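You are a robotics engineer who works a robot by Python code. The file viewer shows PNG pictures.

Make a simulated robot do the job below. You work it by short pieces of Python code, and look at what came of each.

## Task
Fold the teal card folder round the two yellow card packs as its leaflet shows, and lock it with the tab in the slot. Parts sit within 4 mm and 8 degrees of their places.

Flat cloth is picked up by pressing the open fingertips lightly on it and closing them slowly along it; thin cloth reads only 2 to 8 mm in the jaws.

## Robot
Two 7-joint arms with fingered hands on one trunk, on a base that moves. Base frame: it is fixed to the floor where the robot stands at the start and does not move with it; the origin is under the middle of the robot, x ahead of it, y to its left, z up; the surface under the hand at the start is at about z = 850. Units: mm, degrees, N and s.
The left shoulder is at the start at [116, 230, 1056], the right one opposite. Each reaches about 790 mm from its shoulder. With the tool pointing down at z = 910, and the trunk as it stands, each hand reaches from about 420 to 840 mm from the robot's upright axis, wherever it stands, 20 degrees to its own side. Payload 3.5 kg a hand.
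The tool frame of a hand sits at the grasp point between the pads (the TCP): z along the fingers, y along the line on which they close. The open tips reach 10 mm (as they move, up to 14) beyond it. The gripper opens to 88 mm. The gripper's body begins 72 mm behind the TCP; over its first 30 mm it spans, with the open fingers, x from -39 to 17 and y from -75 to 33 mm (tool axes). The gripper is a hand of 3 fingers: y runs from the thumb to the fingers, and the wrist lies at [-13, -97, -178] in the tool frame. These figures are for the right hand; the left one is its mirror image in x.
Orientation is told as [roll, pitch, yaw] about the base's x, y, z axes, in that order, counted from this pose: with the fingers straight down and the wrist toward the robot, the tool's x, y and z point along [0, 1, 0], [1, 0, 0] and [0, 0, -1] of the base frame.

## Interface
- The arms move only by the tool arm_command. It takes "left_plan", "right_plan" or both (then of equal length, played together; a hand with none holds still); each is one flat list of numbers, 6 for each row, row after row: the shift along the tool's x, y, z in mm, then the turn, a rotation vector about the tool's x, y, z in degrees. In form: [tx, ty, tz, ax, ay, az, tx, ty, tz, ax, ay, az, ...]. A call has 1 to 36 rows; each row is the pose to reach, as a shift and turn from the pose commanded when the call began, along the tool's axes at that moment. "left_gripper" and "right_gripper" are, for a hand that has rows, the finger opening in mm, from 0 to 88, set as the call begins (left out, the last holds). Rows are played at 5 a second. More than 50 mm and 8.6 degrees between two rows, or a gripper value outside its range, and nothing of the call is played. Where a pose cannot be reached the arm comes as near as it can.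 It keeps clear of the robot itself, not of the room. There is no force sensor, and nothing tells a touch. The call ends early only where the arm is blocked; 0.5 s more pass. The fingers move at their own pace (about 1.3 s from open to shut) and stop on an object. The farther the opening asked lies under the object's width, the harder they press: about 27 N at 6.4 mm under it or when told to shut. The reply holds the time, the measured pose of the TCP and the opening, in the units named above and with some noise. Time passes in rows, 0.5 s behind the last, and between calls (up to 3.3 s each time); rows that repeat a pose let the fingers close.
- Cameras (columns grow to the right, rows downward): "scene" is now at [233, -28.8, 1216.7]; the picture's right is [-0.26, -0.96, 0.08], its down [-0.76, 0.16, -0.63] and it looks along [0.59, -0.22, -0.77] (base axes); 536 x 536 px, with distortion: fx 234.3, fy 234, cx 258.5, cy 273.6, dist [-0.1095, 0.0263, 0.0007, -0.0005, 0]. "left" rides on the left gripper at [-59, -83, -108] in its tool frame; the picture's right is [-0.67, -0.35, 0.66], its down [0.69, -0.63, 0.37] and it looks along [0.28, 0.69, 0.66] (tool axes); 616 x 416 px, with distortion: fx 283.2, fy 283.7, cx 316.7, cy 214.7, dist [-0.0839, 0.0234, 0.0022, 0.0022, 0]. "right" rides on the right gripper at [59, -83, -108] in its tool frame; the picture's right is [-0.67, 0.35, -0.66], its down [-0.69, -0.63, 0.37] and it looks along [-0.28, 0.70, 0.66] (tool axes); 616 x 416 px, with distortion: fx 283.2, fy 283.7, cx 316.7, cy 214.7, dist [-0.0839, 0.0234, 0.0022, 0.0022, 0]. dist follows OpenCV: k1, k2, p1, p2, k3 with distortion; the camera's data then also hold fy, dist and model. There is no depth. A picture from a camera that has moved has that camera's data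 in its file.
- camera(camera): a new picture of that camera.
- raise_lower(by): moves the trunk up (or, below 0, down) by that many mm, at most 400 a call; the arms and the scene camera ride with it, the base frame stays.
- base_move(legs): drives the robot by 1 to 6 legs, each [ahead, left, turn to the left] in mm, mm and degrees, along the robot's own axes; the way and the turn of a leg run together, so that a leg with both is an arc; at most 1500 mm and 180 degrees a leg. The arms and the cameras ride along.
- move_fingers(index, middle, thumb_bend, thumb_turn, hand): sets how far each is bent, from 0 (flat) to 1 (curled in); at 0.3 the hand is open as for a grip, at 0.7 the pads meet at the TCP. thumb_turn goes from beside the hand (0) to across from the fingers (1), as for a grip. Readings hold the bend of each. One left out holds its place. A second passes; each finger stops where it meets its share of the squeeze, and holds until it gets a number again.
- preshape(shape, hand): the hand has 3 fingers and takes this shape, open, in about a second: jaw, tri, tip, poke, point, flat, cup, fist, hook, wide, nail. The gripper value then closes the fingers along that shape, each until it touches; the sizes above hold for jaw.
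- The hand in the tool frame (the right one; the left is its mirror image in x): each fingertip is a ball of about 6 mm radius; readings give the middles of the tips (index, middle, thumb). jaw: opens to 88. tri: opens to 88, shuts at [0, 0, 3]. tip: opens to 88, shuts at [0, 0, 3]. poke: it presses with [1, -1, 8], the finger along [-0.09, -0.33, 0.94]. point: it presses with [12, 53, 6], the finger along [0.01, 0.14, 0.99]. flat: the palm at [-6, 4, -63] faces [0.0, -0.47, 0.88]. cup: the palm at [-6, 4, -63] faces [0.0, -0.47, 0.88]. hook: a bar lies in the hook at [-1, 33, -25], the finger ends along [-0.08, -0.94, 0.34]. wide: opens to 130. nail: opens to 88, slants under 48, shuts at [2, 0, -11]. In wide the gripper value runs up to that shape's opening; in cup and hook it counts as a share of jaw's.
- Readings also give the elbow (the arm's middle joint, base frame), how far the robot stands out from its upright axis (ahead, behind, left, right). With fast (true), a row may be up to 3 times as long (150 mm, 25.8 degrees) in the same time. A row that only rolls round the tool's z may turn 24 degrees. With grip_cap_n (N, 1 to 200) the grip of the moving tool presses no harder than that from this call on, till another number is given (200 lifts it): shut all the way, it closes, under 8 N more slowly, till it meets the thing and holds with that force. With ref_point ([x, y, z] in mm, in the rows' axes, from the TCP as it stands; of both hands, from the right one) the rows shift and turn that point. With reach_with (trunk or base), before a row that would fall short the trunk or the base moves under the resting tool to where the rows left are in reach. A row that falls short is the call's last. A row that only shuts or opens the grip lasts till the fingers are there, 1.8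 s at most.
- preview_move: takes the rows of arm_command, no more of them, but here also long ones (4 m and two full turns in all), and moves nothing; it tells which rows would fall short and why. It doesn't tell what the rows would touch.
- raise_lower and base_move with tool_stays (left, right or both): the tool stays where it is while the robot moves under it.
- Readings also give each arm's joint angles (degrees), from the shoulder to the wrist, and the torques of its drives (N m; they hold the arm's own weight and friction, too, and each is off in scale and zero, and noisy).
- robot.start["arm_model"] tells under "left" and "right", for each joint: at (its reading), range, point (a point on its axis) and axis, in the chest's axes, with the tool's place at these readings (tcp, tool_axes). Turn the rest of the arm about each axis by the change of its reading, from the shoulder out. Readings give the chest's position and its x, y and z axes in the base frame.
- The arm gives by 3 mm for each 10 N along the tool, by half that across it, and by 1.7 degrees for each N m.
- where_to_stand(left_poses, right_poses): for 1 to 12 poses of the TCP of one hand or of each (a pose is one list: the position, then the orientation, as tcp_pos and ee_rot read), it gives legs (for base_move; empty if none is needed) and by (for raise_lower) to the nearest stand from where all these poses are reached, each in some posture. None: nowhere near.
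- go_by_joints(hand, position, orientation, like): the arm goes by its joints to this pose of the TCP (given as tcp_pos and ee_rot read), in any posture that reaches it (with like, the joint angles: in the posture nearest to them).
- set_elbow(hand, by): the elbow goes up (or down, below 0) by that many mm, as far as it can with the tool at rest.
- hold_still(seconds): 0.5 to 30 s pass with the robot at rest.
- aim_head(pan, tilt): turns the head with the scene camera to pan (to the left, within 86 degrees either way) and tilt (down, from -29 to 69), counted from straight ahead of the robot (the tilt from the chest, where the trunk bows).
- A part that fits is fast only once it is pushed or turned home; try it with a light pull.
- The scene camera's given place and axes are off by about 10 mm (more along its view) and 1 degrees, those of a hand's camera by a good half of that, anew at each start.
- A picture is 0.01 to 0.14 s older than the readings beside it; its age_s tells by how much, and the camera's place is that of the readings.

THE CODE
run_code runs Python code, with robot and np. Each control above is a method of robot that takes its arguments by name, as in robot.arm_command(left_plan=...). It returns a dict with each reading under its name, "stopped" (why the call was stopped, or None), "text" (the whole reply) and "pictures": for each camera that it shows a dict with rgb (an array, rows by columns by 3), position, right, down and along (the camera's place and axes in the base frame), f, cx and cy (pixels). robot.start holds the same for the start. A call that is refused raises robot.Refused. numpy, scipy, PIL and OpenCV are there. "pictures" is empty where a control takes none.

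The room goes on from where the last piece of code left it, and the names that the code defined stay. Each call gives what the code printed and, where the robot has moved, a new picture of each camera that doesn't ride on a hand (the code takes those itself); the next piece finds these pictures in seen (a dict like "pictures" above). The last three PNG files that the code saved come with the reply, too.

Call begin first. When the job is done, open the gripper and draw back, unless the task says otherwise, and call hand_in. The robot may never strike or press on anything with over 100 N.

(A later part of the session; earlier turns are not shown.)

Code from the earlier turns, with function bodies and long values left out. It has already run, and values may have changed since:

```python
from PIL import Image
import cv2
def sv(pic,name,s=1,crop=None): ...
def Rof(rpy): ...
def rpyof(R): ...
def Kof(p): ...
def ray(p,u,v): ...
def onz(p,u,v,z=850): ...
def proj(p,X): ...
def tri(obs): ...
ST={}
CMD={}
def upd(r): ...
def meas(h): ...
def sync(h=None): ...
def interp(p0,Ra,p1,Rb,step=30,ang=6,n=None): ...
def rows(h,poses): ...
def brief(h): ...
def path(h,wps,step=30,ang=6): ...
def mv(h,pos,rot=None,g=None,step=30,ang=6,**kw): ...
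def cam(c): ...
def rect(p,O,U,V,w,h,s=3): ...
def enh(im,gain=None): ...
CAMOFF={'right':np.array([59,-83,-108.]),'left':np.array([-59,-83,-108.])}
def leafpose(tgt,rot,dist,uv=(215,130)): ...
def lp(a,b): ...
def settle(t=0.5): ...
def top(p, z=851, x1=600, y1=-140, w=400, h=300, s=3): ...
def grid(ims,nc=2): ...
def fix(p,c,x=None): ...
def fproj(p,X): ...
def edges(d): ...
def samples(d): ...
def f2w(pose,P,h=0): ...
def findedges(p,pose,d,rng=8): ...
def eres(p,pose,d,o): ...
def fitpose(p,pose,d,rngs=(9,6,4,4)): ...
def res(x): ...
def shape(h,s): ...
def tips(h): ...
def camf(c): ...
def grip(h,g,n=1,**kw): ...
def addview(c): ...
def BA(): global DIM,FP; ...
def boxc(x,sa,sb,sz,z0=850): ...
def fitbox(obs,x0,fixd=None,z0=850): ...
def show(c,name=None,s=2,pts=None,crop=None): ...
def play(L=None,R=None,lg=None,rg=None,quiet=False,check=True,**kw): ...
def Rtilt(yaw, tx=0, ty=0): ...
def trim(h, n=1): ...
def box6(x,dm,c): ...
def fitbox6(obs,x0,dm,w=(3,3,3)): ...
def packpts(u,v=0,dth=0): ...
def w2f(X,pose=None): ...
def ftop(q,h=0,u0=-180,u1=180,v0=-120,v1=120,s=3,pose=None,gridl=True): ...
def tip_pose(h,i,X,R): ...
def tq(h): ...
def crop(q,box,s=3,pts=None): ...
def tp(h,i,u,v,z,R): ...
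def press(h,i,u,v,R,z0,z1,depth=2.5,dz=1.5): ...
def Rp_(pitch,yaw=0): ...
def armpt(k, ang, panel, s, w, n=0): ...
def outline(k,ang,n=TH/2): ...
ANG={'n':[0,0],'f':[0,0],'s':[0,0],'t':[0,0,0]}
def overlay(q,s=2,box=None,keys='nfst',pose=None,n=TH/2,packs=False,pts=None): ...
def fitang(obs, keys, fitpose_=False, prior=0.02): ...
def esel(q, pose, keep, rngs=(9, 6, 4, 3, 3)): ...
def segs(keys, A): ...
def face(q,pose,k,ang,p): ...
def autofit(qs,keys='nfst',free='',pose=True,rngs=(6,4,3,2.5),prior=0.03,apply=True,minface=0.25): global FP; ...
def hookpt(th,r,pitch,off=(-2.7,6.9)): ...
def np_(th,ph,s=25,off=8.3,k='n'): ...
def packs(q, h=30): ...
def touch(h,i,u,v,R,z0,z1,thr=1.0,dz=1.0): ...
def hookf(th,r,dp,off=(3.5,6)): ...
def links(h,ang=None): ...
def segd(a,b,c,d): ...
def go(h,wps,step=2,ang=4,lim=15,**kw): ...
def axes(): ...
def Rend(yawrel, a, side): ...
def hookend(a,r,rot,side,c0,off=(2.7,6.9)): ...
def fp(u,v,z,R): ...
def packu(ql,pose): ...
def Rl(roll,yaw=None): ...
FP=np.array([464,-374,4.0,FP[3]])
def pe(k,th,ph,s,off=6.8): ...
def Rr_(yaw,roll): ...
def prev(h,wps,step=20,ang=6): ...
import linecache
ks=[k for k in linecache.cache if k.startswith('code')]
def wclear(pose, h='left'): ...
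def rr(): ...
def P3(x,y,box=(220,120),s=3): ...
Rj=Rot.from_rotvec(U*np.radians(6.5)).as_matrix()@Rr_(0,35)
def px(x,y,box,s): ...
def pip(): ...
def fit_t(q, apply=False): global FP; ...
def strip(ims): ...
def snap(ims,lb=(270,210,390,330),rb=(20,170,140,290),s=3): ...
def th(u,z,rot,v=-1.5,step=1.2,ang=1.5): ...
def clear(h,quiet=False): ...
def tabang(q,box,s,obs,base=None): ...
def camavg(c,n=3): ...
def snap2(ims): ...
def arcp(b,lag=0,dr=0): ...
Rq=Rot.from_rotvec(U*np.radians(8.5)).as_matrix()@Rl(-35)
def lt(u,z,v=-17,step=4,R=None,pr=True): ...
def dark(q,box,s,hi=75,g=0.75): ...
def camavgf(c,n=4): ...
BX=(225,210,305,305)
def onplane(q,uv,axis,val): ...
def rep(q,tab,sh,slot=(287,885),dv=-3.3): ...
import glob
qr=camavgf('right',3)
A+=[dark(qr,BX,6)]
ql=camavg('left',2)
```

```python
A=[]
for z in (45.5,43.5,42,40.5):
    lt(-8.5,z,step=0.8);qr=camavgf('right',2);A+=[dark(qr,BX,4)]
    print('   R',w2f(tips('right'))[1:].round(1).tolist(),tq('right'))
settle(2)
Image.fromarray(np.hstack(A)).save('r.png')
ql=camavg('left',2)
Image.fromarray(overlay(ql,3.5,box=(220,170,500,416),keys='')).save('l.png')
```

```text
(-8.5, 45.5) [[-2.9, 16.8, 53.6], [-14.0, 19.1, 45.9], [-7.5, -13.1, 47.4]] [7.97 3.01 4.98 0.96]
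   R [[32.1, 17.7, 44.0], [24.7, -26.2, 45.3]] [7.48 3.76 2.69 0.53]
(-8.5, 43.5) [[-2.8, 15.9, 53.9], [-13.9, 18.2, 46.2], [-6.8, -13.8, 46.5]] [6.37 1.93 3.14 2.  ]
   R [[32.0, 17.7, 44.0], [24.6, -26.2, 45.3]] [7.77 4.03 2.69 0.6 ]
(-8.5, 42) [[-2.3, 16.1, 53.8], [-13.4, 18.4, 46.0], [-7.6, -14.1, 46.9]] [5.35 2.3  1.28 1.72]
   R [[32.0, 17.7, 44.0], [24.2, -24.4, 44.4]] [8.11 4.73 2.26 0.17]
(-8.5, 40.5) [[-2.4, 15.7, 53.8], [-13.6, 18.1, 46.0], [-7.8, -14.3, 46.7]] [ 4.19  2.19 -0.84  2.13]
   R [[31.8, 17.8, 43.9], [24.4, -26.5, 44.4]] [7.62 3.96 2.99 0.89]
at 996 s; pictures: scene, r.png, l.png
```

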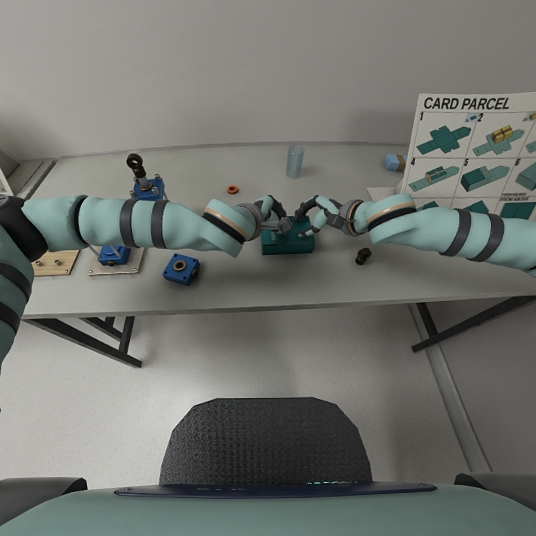

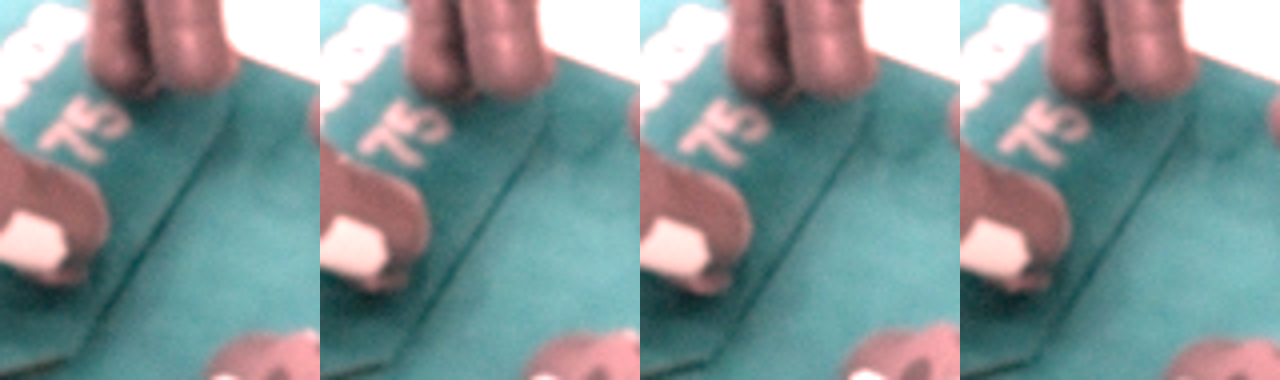

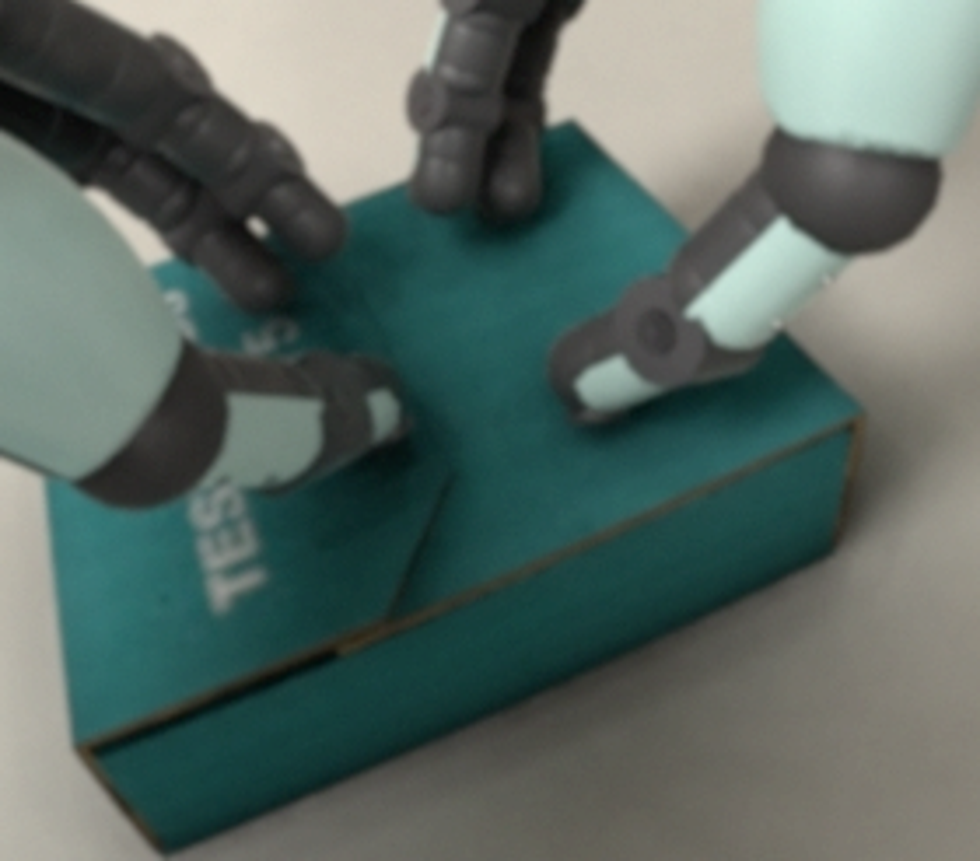

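```python
A=[]
for z in (47,51,55):
    lt(-9,z,step=1.2);settle(0.6);qr=camavgf('right',3);A+=[dark(qr,BX,6)]
Image.fromarray(np.hstack(A)).save('r.png')
ql=camavg('left',2)
Image.fromarray(overlay(ql,3.5,box=(220,170,500,416),keys='')).save('l.png')
```

```text
(-9, 47) [[-2.4, 15.0, 55.7], [-14.1, 17.8, 46.5], [-8.3, -15.8, 47.7]] [8.34 3.6  5.7  1.6 ]
(-9, 51) [[-3.3, 15.4, 57.3], [-13.2, 17.9, 48.7], [-7.6, -14.4, 50.2]] [8.85 4.01 6.45 1.14]
(-9, 55) [[-2.1, 14.1, 61.9], [-12.0, 16.5, 53.3], [-6.7, -17.0, 55.4]] [9.16 3.79 6.38 1.32]
at 1002 s; pictures: scene, r.png, l.png
```

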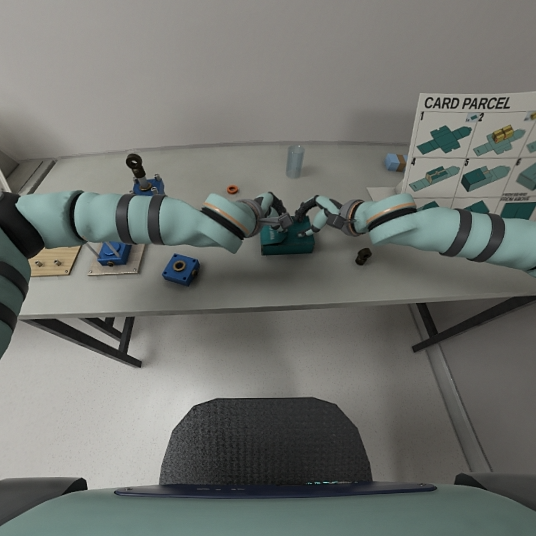

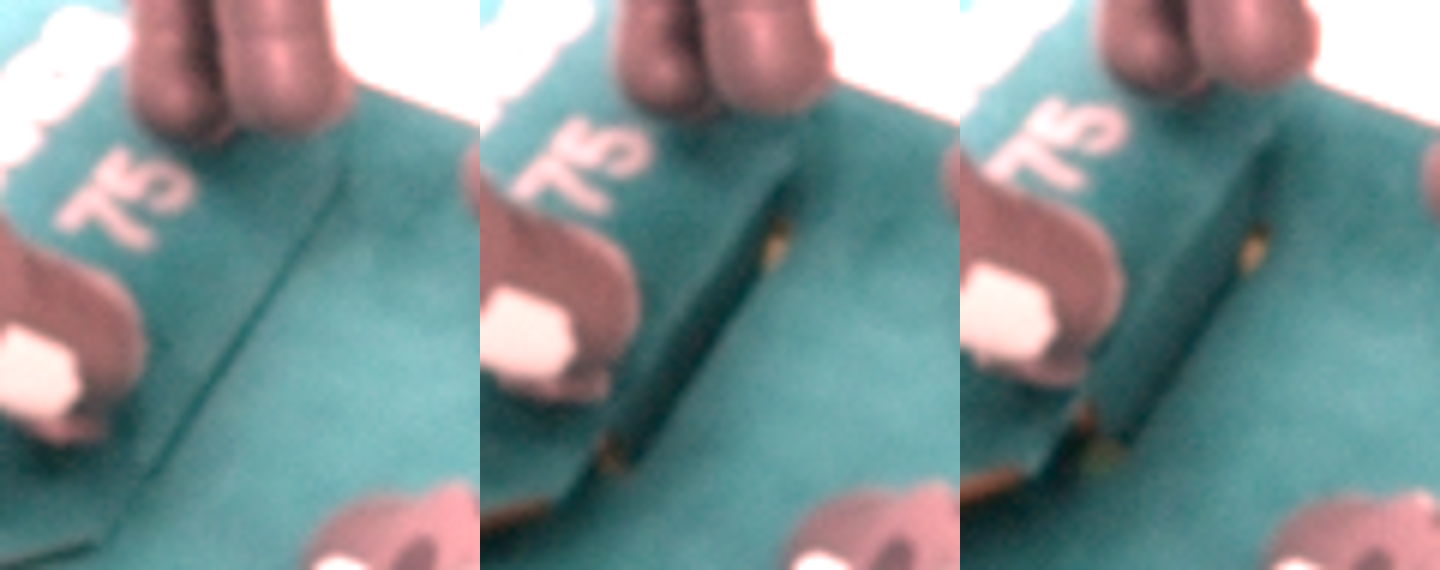

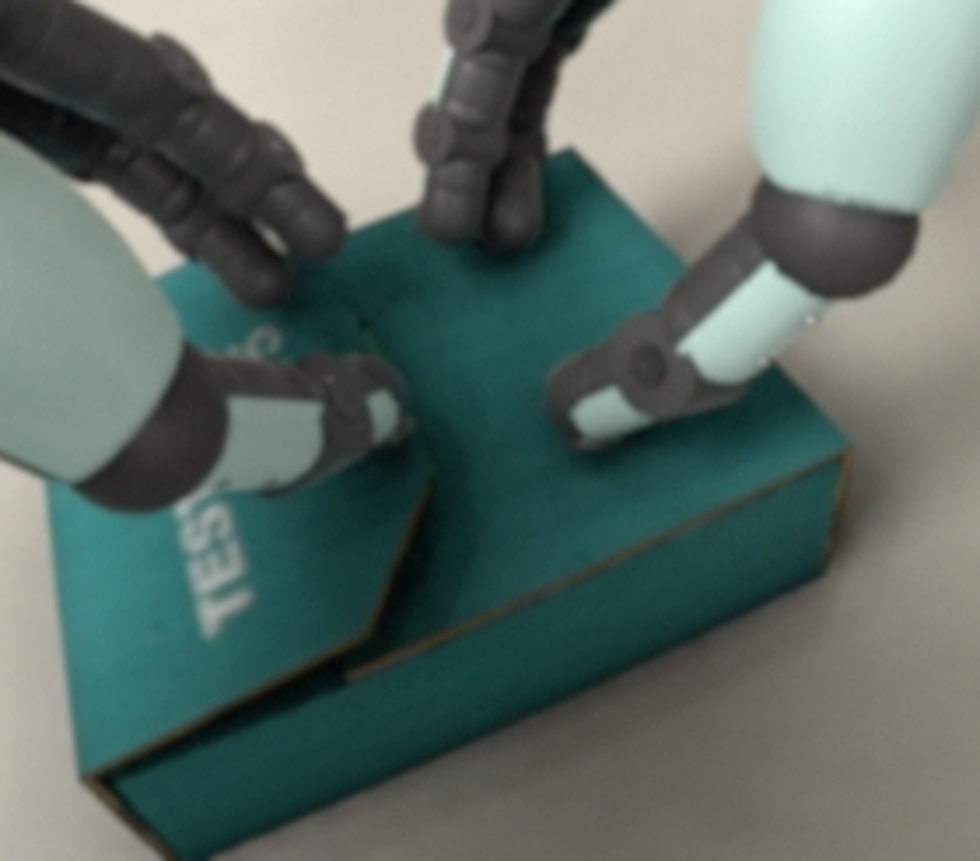

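```python
A=[]
def lv(): A.append(overlay(camavg('left',2),2,box=(220,170,500,416),keys=''))
lt(-9.5,48,step=1.2);lt(-9.5,43.5,step=1)
pr_hold=CMD['right']
p,R=CMD['right'];go('right',[(p+[0,0,12],R)],step=1.5,quiet=True);settle(1.5);lv()
for z in (48,52,55):
    lt(-9.5,z,step=1.2);settle(0.6);lv()
Image.fromarray(grid(A,2)).save('l.png')
qr=camavg('right',2);Image.fromarray(overlay(qr,4,box=(100,180,380,416),keys='')).save('r.png')
```

```text
(-9.5, 48) [[-4.1, 15.3, 54.3], [-15.8, 18.5, 47.2], [-8.2, -15.3, 49.1]] [8.76 4.59 6.02 1.39]
(-9.5, 43.5) [[-5.8, 14.7, 52.6], [-16.8, 15.9, 45.1], [-10.2, -16.0, 46.9]] [6.99 2.71 3.84 0.74]
(-9.5, 48) [[-5.0, 15.9, 55.0], [-16.1, 19.2, 47.2], [-9.8, -15.5, 46.4]] [8.95 4.07 5.93 1.96]
(-9.5, 52) [[-3.8, 14.2, 60.5], [-15.1, 16.9, 52.6], [-7.9, -16.7, 53.6]] [9.31 4.35 6.5  1.5 ]
(-9.5, 55) [[-4.3, 15.9, 63.0], [-15.6, 18.7, 55.1], [-8.4, -14.9, 56.1]] [9.4  4.15 6.62 1.62]
at 1014 s; pictures: scene, l.png, r.png
```

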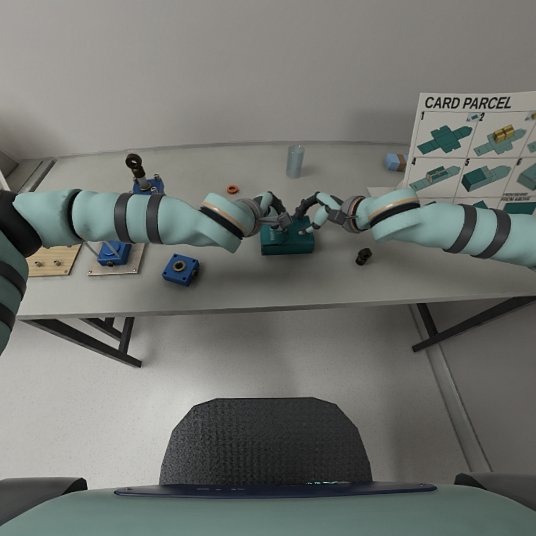

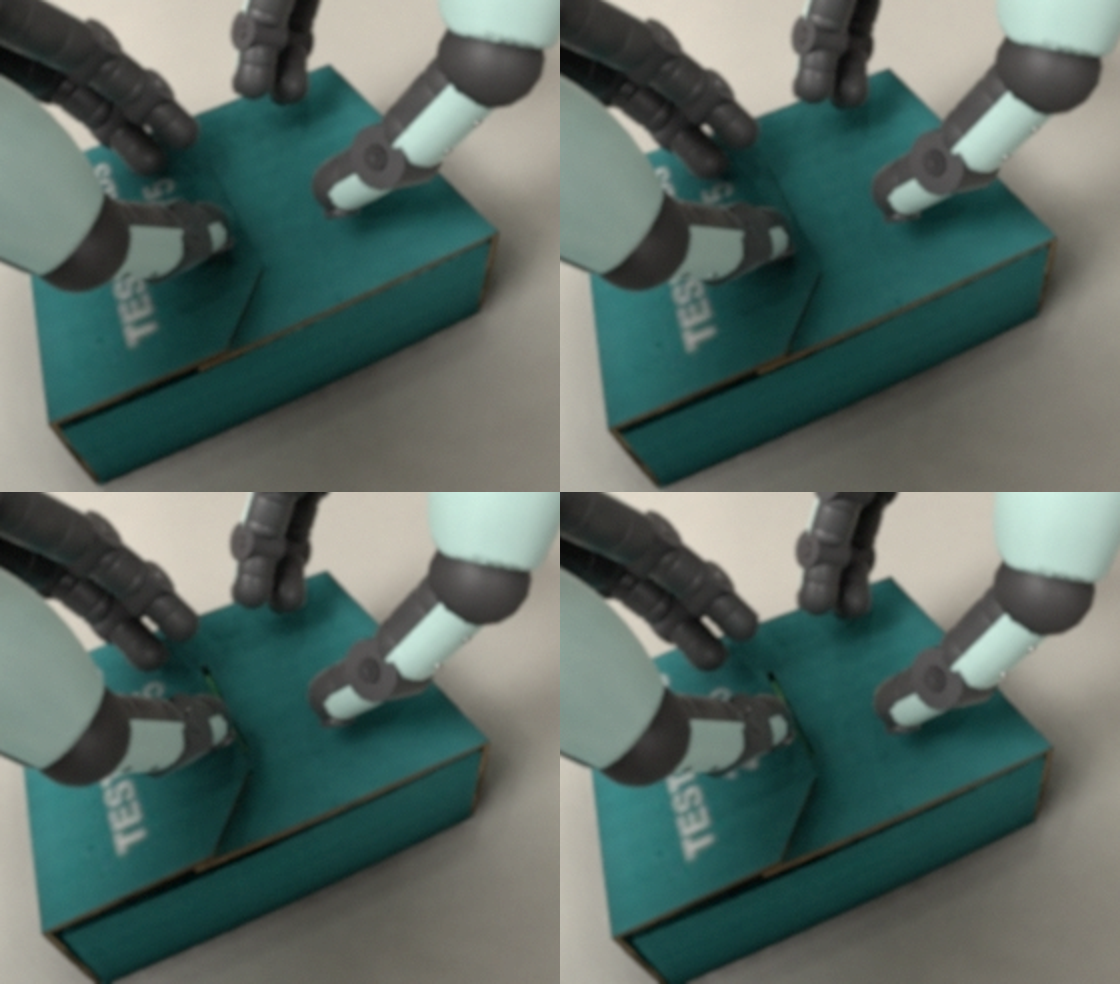

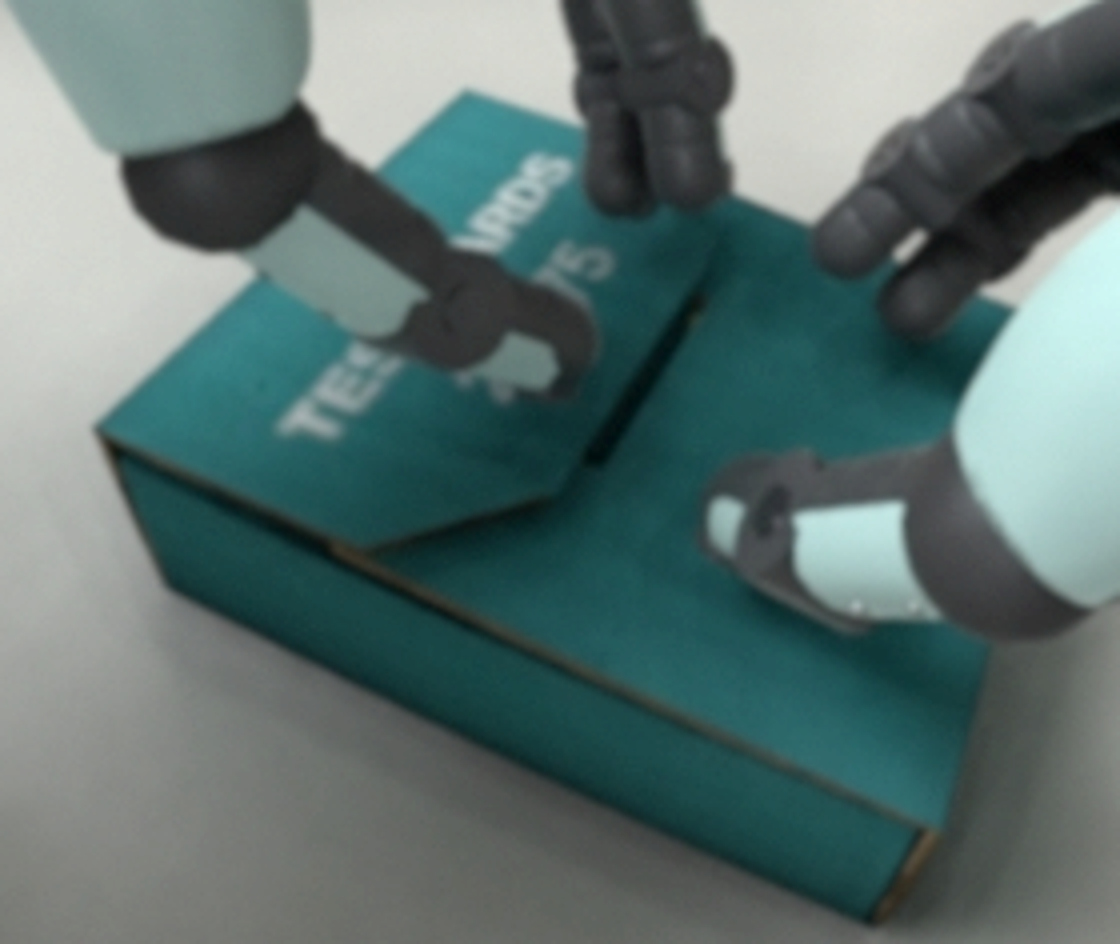

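```python
A=[]
lt(-10,60,step=1.5);settle(1);lv()
lt(-14,72,step=3);settle(3);lv()
Image.fromarray(grid(A,2)).save('l.png')
qr=camavg('right',2);Image.fromarray(overlay(qr,4,box=(100,180,380,416),keys='')).save('r.png')
```

```text
(-10, 60) [[-5.6, 17.0, 66.9], [-16.8, 19.7, 59.0], [-9.6, -13.9, 60.0]] [8.79 4.47 6.5  1.41]
(-14, 72) [[-8.0, 14.7, 80.3], [-19.2, 17.5, 72.4], [-12.0, -16.1, 73.4]] [9.36 4.07 6.62 1.15]
at 1021 s; pictures: scene, l.png, r.png
```

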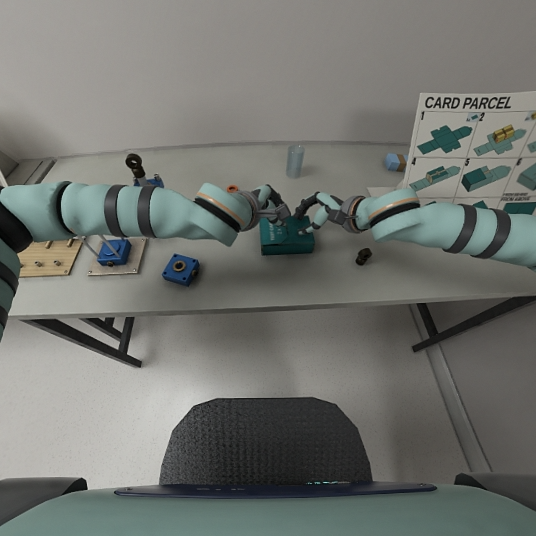

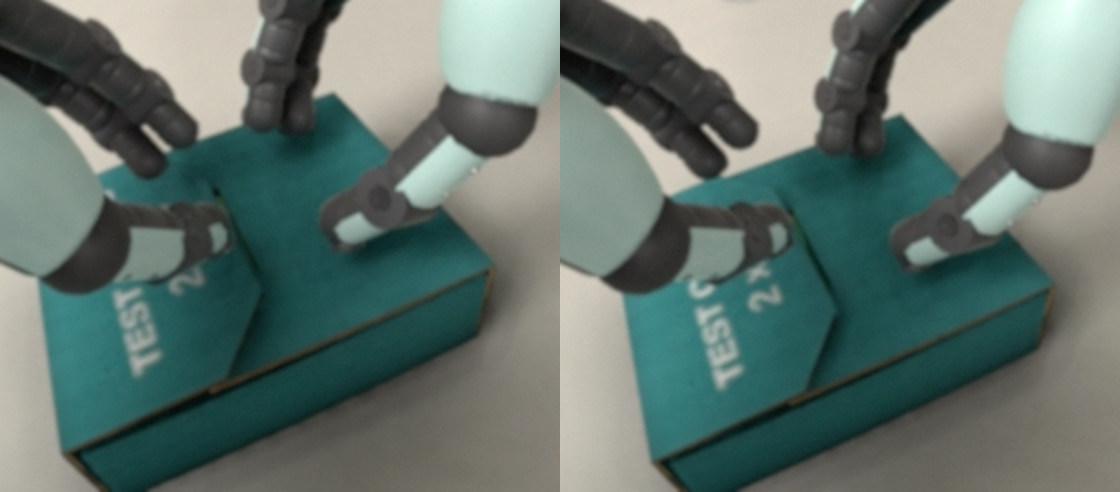

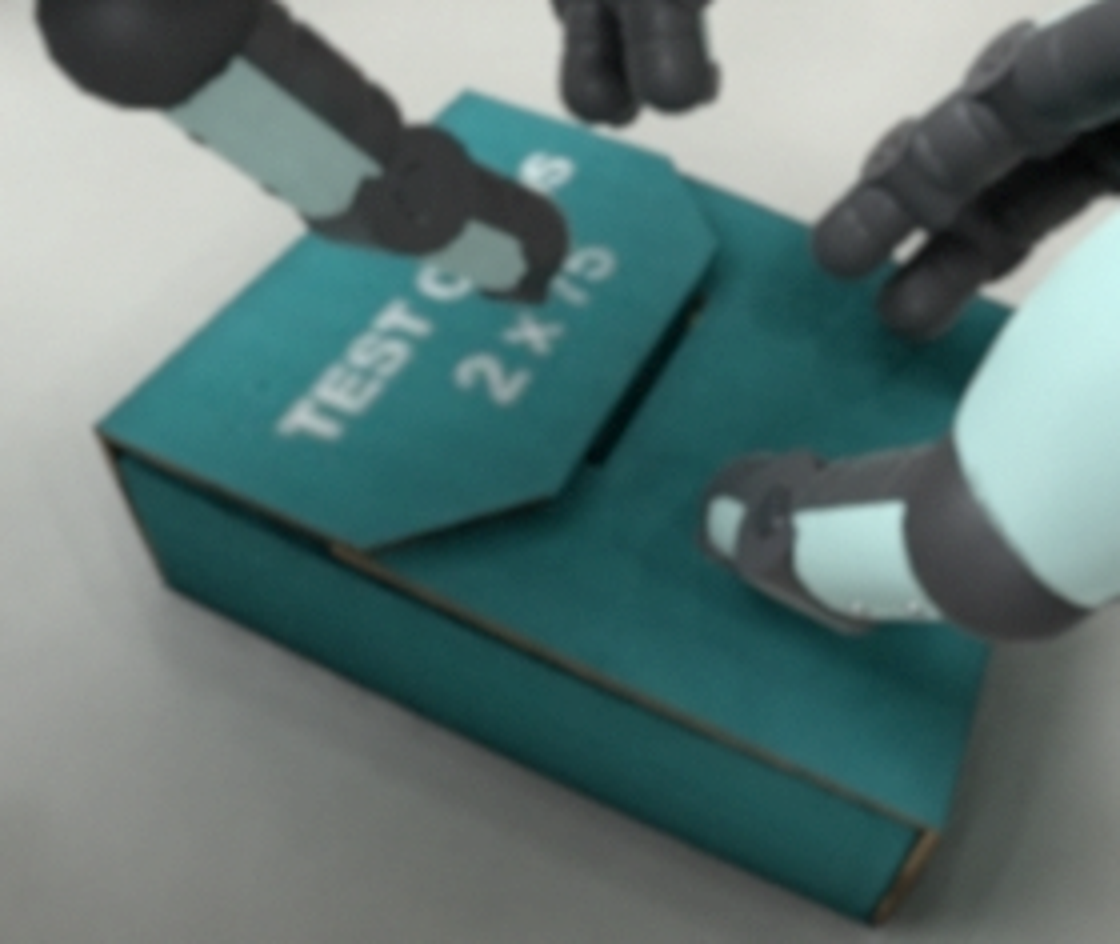

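```python
lt(-60,95,step=8,pr=False)
go('right',[tp('right',2,60,-21,FP[3]+90,Rj)],step=8,quiet=True)
settle(2)
ANG['t']=[88,88,90];ANG['s']=[88,88];ANG['n']=[88,88];ANG['f']=[90,87]
ql=camavg('left',3);qr=camavg('right',3)
print(w2f(ql['position']),w2f(qr['position']))
def boxof(q,m=18):
    P=fproj(q,f2w(FP,[[u,v,z] for u in(-60,60) for v in (-43,43) for z in (0,42)])) if False else np.array([fproj(q,f2w(FP,[[u,v]],z))[0] for u in(-60,60) for v in (-43,43) for z in (0,42)])
    return (max(0,int(P[:,0].min())-m),max(0,int(P[:,1].min())-m),min(616,int(P[:,0].max())+m),min(416,int(P[:,1].max())+m))
bl,br=boxof(ql),boxof(qr);print(bl,br)
Image.fromarray(overlay(ql,5,box=bl,keys='')).save('l.png');Image.fromarray(overlay(qr,5,box=br,keys='')).save('r.png')
```

```text
[[ -67.52 -109.39  207.23]] [[ 75.18 -97.37 207.59]]
(289, 201, 545, 416) (67, 201, 331, 416)
at 1027 s; pictures: scene, l.png, r.png
```

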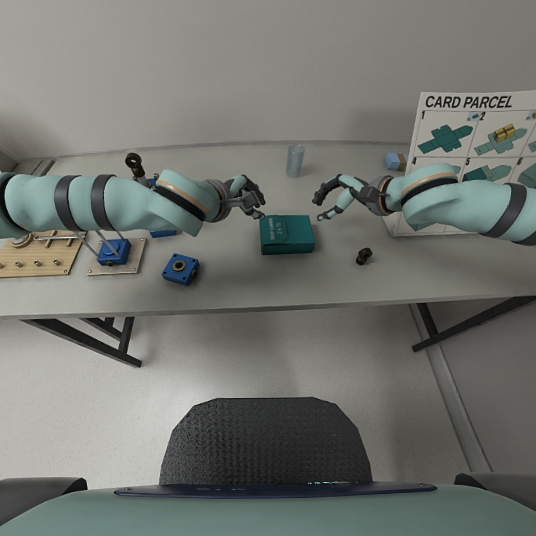

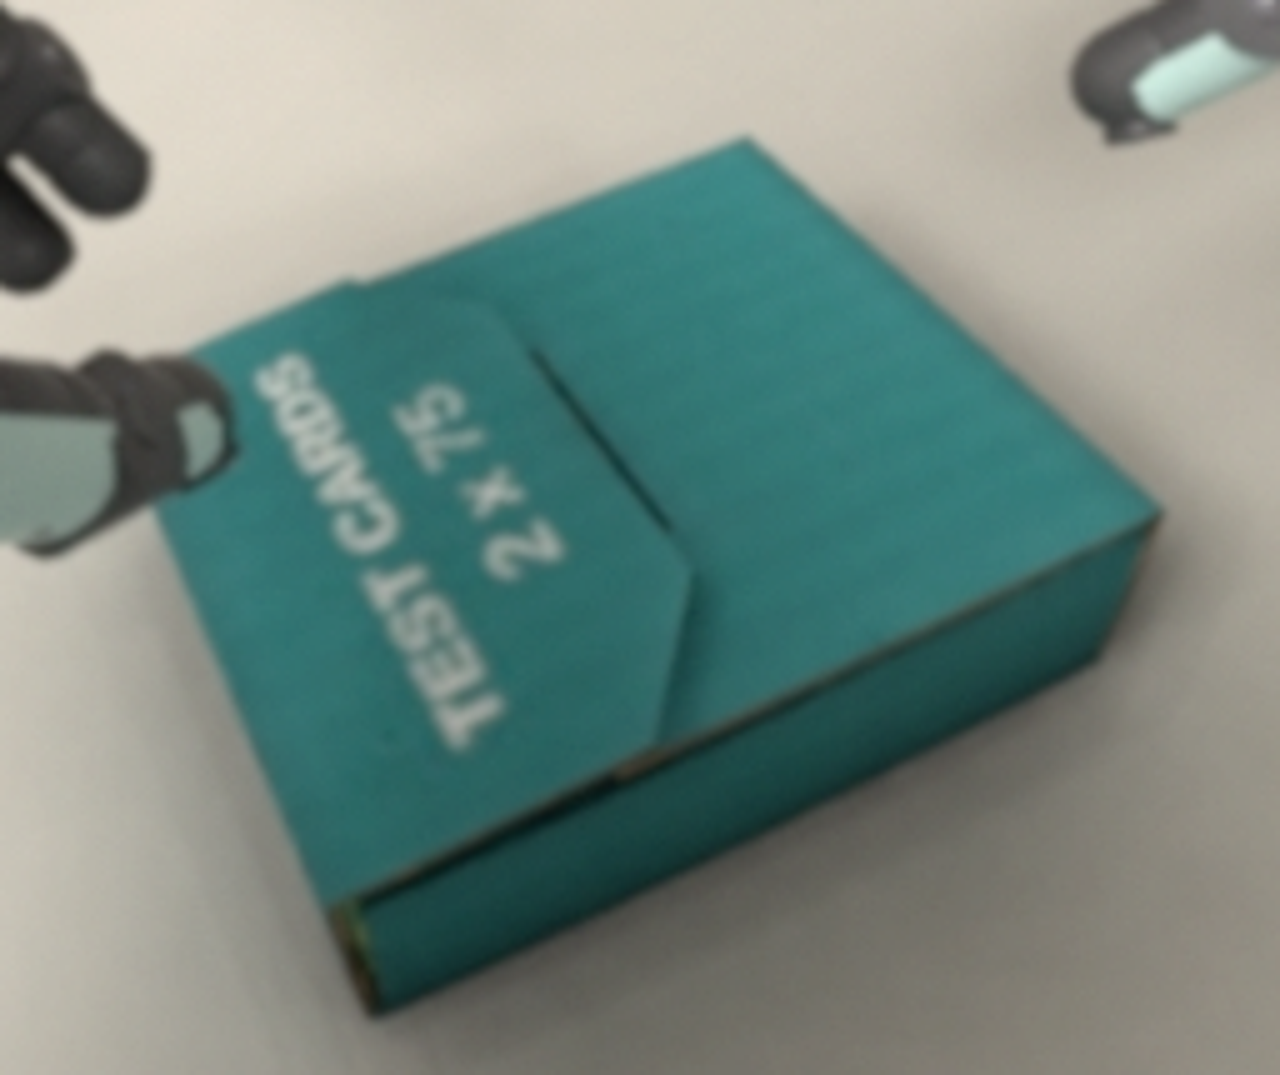

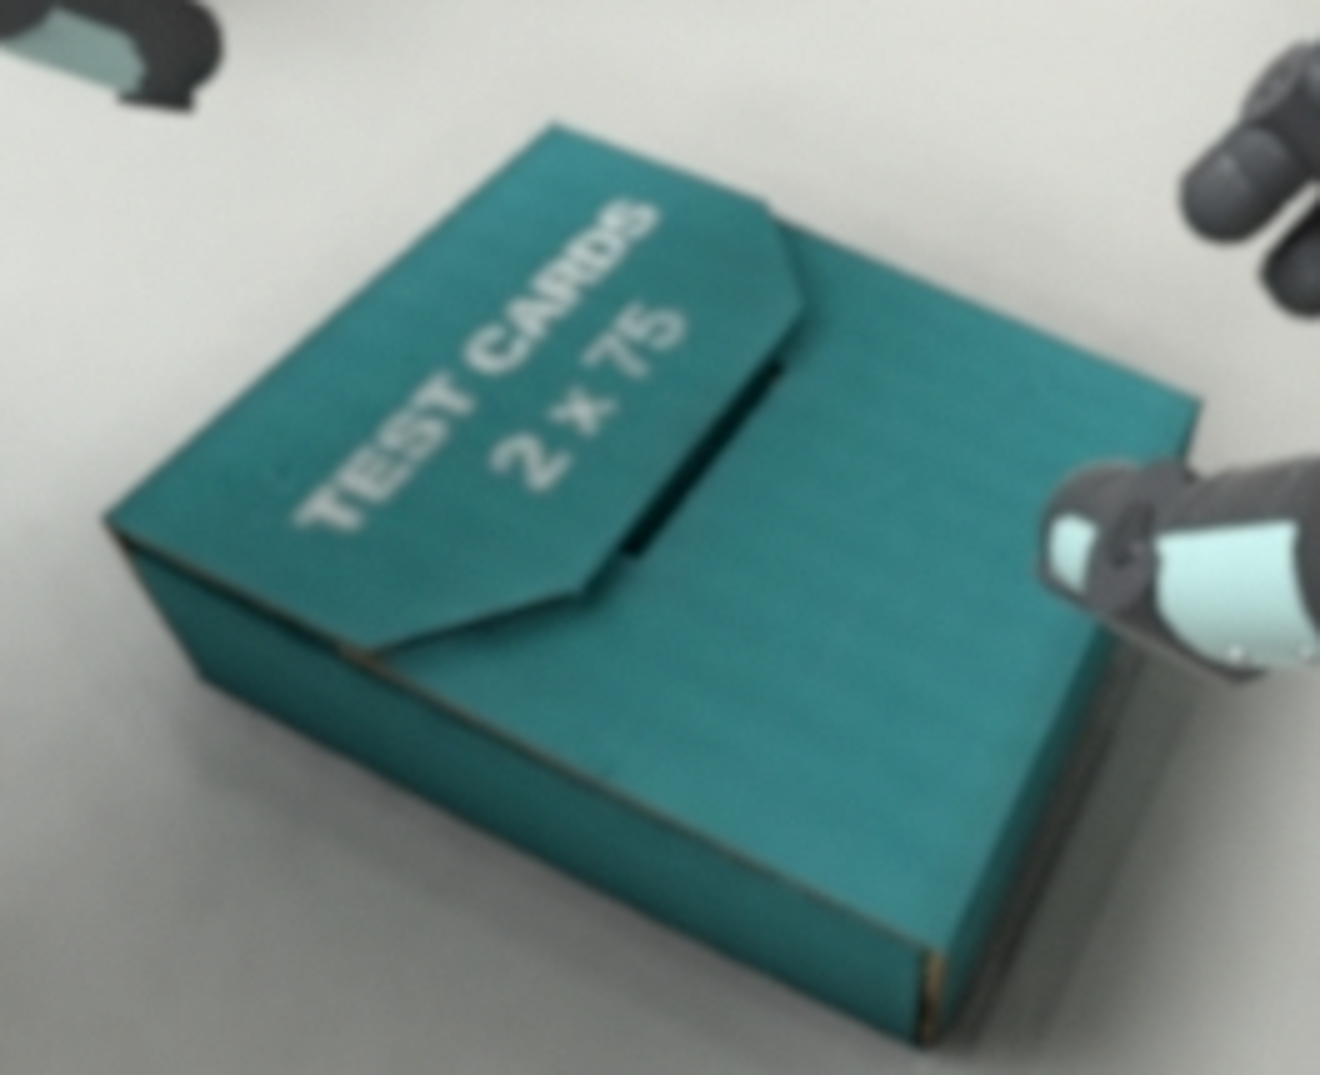

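```python
go('left',[fp(-120,-10,FP[3]+150,Rof([-20,0,-10]))],step=15,quiet=True)
Rsv=Rof([0,-48,FP[2]+10])
cam_t=f2w(FP,[[0,-165]],82)[0];p=cam_t-Rsv@CAMOFF['right'];print(w2f(p))
prev('right',[(p+[0,0,30],Rsv),(p,Rsv)])
go('right',[(p+[0,0,30],Rsv)],step=15,ang=5,quiet=True);clear('right');print(ST['right_joint angles'])
go('right',[(p,Rsv)],step=10,quiet=True);settle(1)
qsd=camavg('right',4);print(w2f(qsd['position']))
Image.fromarray(overlay(qsd,2,keys='')).save('r.png')
```

```text
[[ 34.52 -21.02  71.41]]
11 every row is in reach
right fingertips at the last pose, as now bent (base frame): [[458.0, -405.0, 935.0], [462.0, -419.0, 936.0], [432.0, -416.0, 904.0]]
right elbow [ 231. -757. 1025.] clear [(193, 'fore0', 'leaf'), (201, 'fore0', 'leaf2'), (204, 'fore', 'leaf')]
[65.3, 58.6, -70.3, 136.5, 10.5, -92.7, 118.8]
[[  -0.87 -167.16   83.96]]
at 1034 s; pictures: scene, r.png
```

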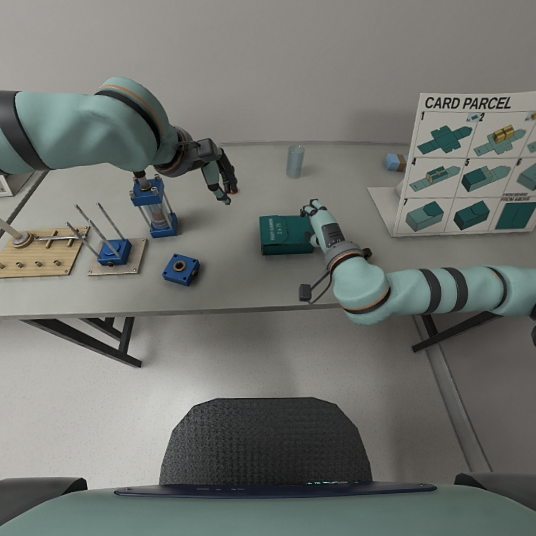

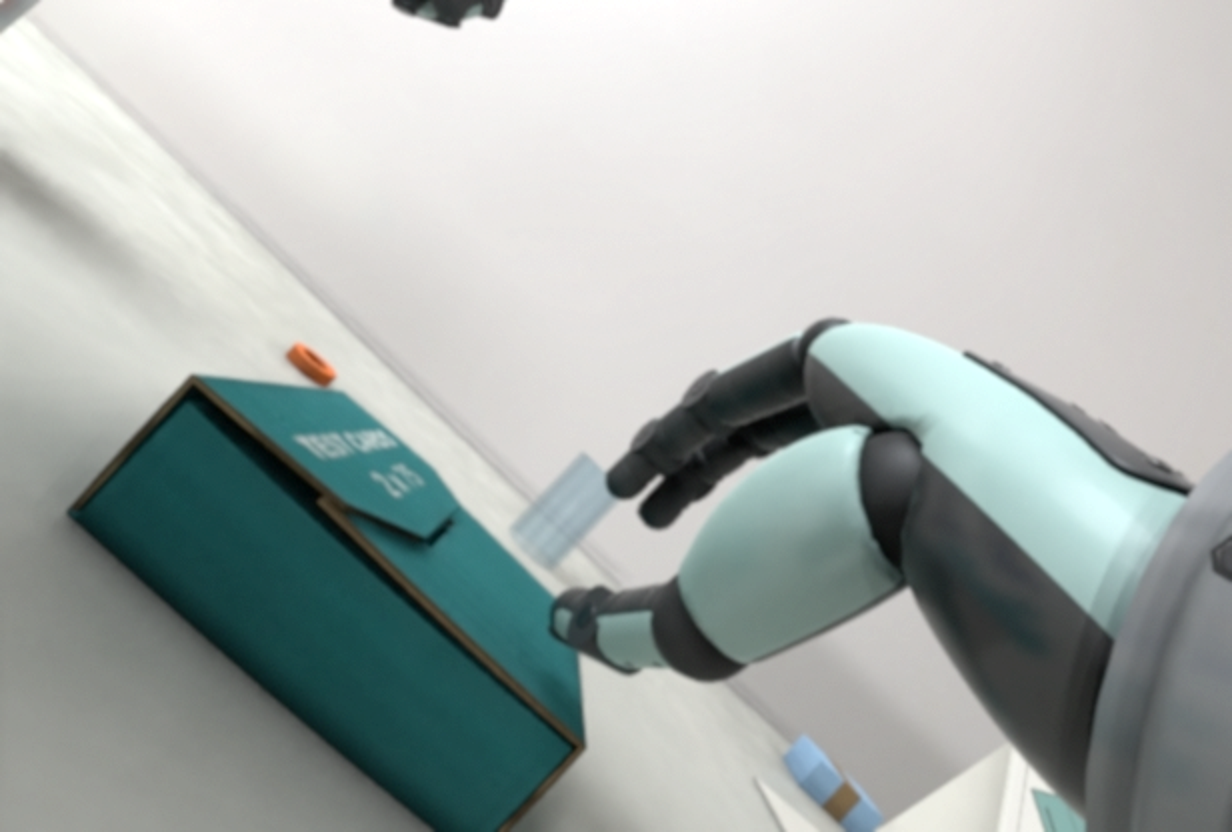

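```python
def side(q,v=-42,u0=-68,u1=68,z0=-8,z1=52,s=10,g=True):
    U,V=axes();O=f2w(FP,[[u0,v]],z1)[0]
    im=rect(q,O,U,[0,0,-1],u1-u0,z1-z0,s).astype(float)
    im=(np.clip(im/150,0,1)**0.6*255).astype(np.uint8).copy()
    if g:
        for u in range(int(np.ceil(u0/10))*10,int(u1),10):
            for z in range(int(np.ceil(z0/5))*5,int(z1),5):
                cv2.circle(im,(int((u-u0)*s),int((z1-z)*s)),2,(255,0,0) if (u==0 or z==0) else (255,255,0),-1)
    return im
Image.fromarray(side(qsd)).save('r.png')
```

```text
at 1034 s; pictures: r.png
```

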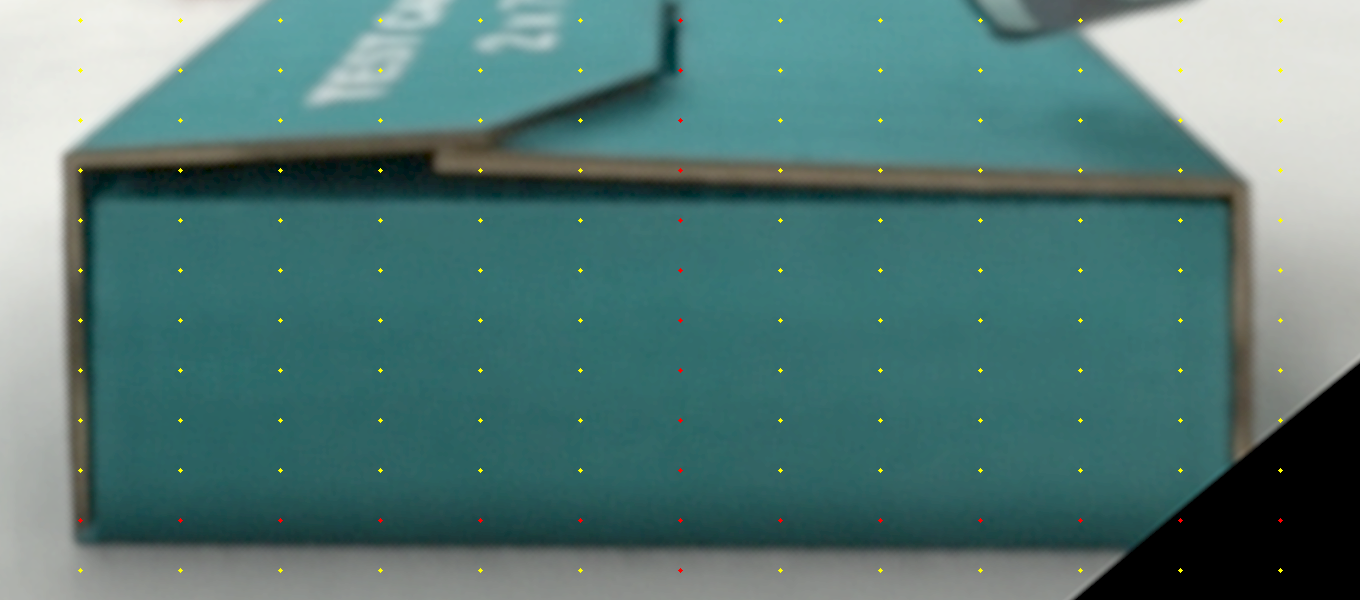

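```python
def prof(q):
    U,V=axes();s=10;u0,z1=-68,52
    im=rect(q,f2w(FP,[[u0,-42]],z1)[0],U,[0,0,-1],136,60,s).astype(float)
    B=np.clip(im[...,0]-0.62*im[...,1],0,None)*(im[...,1]<95)   # brown cut edges
    def zc(u,za,zb):
        c=B[int((z1-zb)*s):int((z1-za)*s),int((u-2-u0)*s):int((u+2-u0)*s)].mean(1);c=np.clip(c-0.4*c.max(),0,None)
        return zb-(np.arange(len(c))@c/c.sum())/s
    def uc(z,ua,ub):
        c=B[int((z1-z-2)*s):int((z1-z+2)*s),int((ua-u0)*s):int((ub-u0)*s)].mean(0);c=np.clip(c-0.4*c.max(),0,None)
        return ua+(np.arange(len(c))@c/c.sum())/s
    ut=np.arange(-55,-27,4);us=np.arange(-10,52,6)
    a=np.polyfit(ut,[zc(u,33.5,42) for u in ut],1);b=np.polyfit(us,[zc(u,31,39) for u in us],1)
    zz=np.arange(10,31,4)
    wt=np.polyfit(zz,[uc(z,-63,-57) for z in zz],1);ws=np.polyfit(zz,[uc(z,53,59) for z in zz],1)
    d=np.degrees
    print('tab lid',round(d(a[0]),2),'z@-50',round(np.polyval(a,-50),2),'| slot lid',round(-d(b[0]),2),'z@50',round(np.polyval(b,50),2),'| tab wall lean-in',round(d(wt[0]),2),'slot wall lean-in',round(-d(ws[0]),2))
prof(qsd)
for i in range(2):
    upd(robot.hold_still(seconds=30));qsd=camavg('right',4);prof(qsd)
Image.fromarray(side(qsd)).save('r.png')
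```

```text
tab lid 3.64 z@-50 36.52 | slot lid 1.72 z@50 33.44 | tab wall lean-in 2.23 slot wall lean-in 0.68
tab lid 3.67 z@-50 36.53 | slot lid 1.71 z@50 33.44 | tab wall lean-in 2.04 slot wall lean-in 0.45
tab lid 3.63 z@-50 36.53 | slot lid 1.71 z@50 33.45 | tab wall lean-in 2.12 slot wall lean-in 0.72
at 1094 s; pictures: scene, r.png
```

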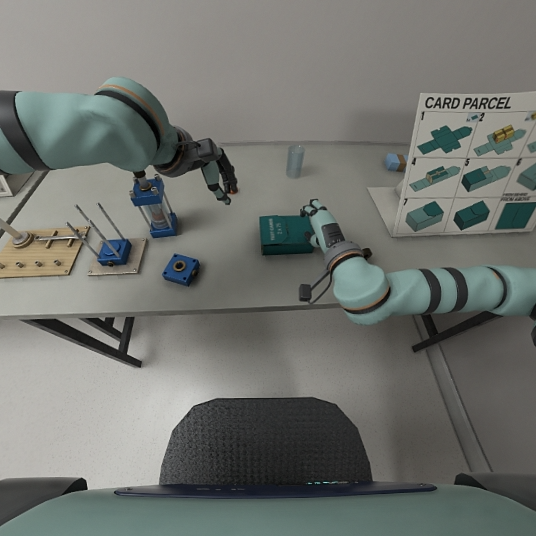

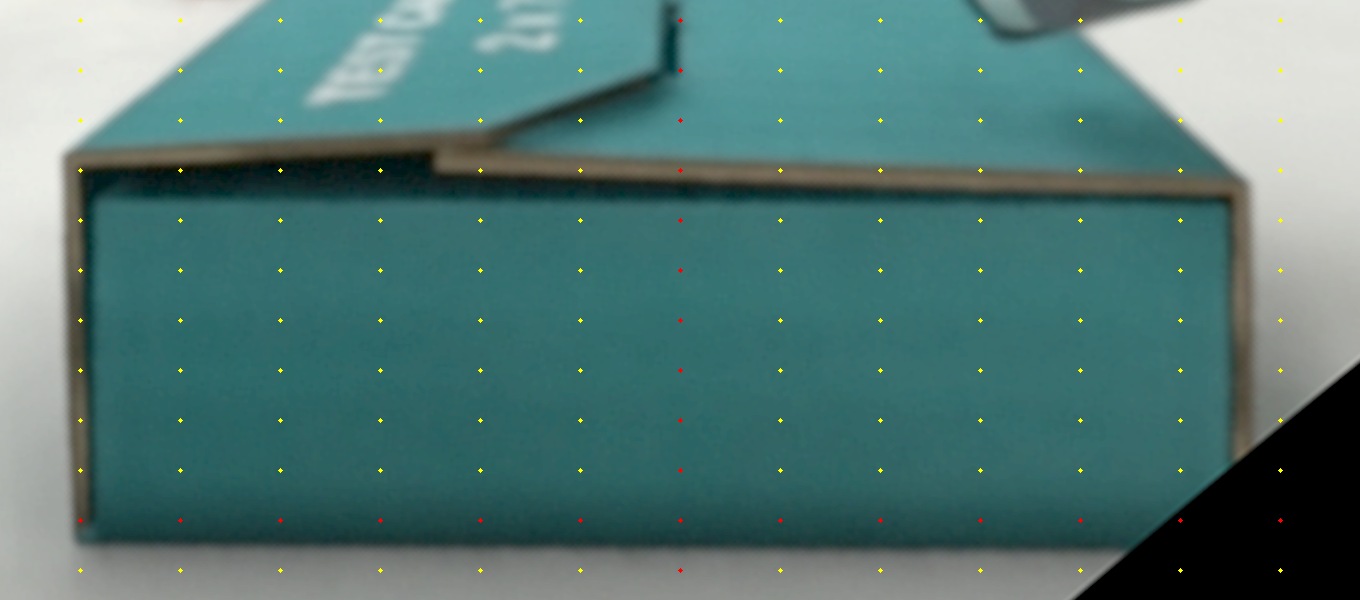

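```python
def prof(q,tag=''):
    U,V=axes();s=10;u0,z1=-68,52
    im=rect(q,f2w(FP,[[u0,-42]],z1)[0],U,[0,0,-1],136,60,s).astype(float)
    B=np.clip(im[...,0]-0.62*im[...,1],0,None)*(im[...,1]<95)*(im[...,2]<0.9*im[...,0])
    def zc(u,za,zb):
        c=B[int((z1-zb)*s):int((z1-za)*s),int((u-2-u0)*s):int((u+2-u0)*s)].mean(1);c=np.clip(c-0.4*c.max(),0,None)
        return zb-(np.arange(len(c))@c/c.sum())/s
    def uc(z,ua,ub):
        c=B[int((z1-z-2)*s):int((z1-z+2)*s),int((ua-u0)*s):int((ub-u0)*s)].mean(0);c=np.clip(c-0.4*c.max(),0,None)
        return ua+(np.arange(len(c))@c/c.sum())/s
    ut=np.arange(-55,-27,4);us=np.arange(-10,52,6);zz=np.arange(10,31,4);d=np.degrees
    a=np.polyfit(ut,[zc(u,33.5,46) for u in ut],1);b=np.polyfit(us,[zc(u,31,40) for u in us],1)
    wt=np.polyfit(zz,[uc(z,-66,-54) for z in zz],1);ws=np.polyfit(zz,[uc(z,52,62) for z in zz],1)
    print(tag,'tab lid',round(d(a[0]),2),'z@-50',round(np.polyval(a,-50),2),'| slot lid',round(-d(b[0]),2),'z@50',round(np.polyval(b,50),2),'| lean-in tab wall',round(d(wt[0]),2),'slot wall',round(-d(ws[0]),2))
prof(qsd,'free')
go('left',[tp('left',2,-30,-17,FP[3]+90,Rq)],step=12,quiet=True)
lt(-14,58,step=6);lt(-13,50,step=2)
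A=[]
for z in (46,43.5):
    lt(-13,z,step=1);q=camavg('right',2);prof(q,z)
A.append(side(q,s=7))
for u,z in ((-14,47),(-15,50),(-15.5,54)):
    lt(u,z,step=1);settle(.5);q=camavg('right',2);prof(q,z)
A.append(side(q,s=7))
Image.fromarray(np.vstack(A)).save('r.png')
```

```text
free tab lid 3.09 z@-50 36.49 | slot lid 1.72 z@50 33.43 | lean-in tab wall -1.73 slot wall 0.62
(-14, 58) [[-5.8, 14.7, 63.9], [-17.1, 17.5, 56.1], [-9.8, -16.1, 57.0]] [8.87 4.06 6.71 1.7 ]
(-13, 50) [[-6.2, 15.0, 57.3], [-17.4, 17.8, 49.5], [-10.2, -15.8, 50.4]] [9.06 3.73 6.47 1.36]
(-13, 46) [[-6.0, 13.7, 54.9], [-17.2, 16.5, 47.0], [-10.0, -17.1, 47.9]] [7.96 3.91 5.49 1.25]
46 tab lid 0.28 z@-50 35.91 | slot lid 0.34 z@50 33.3 | lean-in tab wall 1.1 slot wall 0.63
(-13, 43.5) [[-6.6, 15.4, 55.2], [-17.8, 18.2, 47.3], [-9.5, -15.0, 48.8]] [7.56 4.18 3.79 0.58]
43.5 tab lid -0.35 z@-50 36.11 | slot lid -0.09 z@50 33.48 | lean-in tab wall 1.63 slot wall 0.45
(-14, 47) [[-5.6, 14.3, 53.8], [-16.9, 16.6, 45.8], [-9.4, -16.0, 46.1]] [7.39 4.93 4.07 0.31]
47 tab lid -0.4 z@-50 36.13 | slot lid -0.05 z@50 33.47 | lean-in tab wall 1.33 slot wall 0.36
(-15, 50) [[-9.2, 14.9, 57.2], [-20.3, 16.7, 49.5], [-14.5, -16.2, 50.5]] [8.98 3.31 6.56 1.5 ]
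50 tab lid 2.9 z@-50 36.76 | slot lid 1.61 z@50 33.77 | lean-in tab wall -1.33 slot wall 0.39
(-15.5, 54) [[-8.0, 16.2, 61.2], [-19.1, 18.1, 53.5], [-11.5, -14.9, 53.6]] [9.32 4.06 6.66 1.35]
54 tab lid 3.09 z@-50 36.75 | slot lid 1.74 z@50 33.74 | lean-in tab wall -1.79 slot wall 0.44
at 1106 s; pictures: scene, r.png
```

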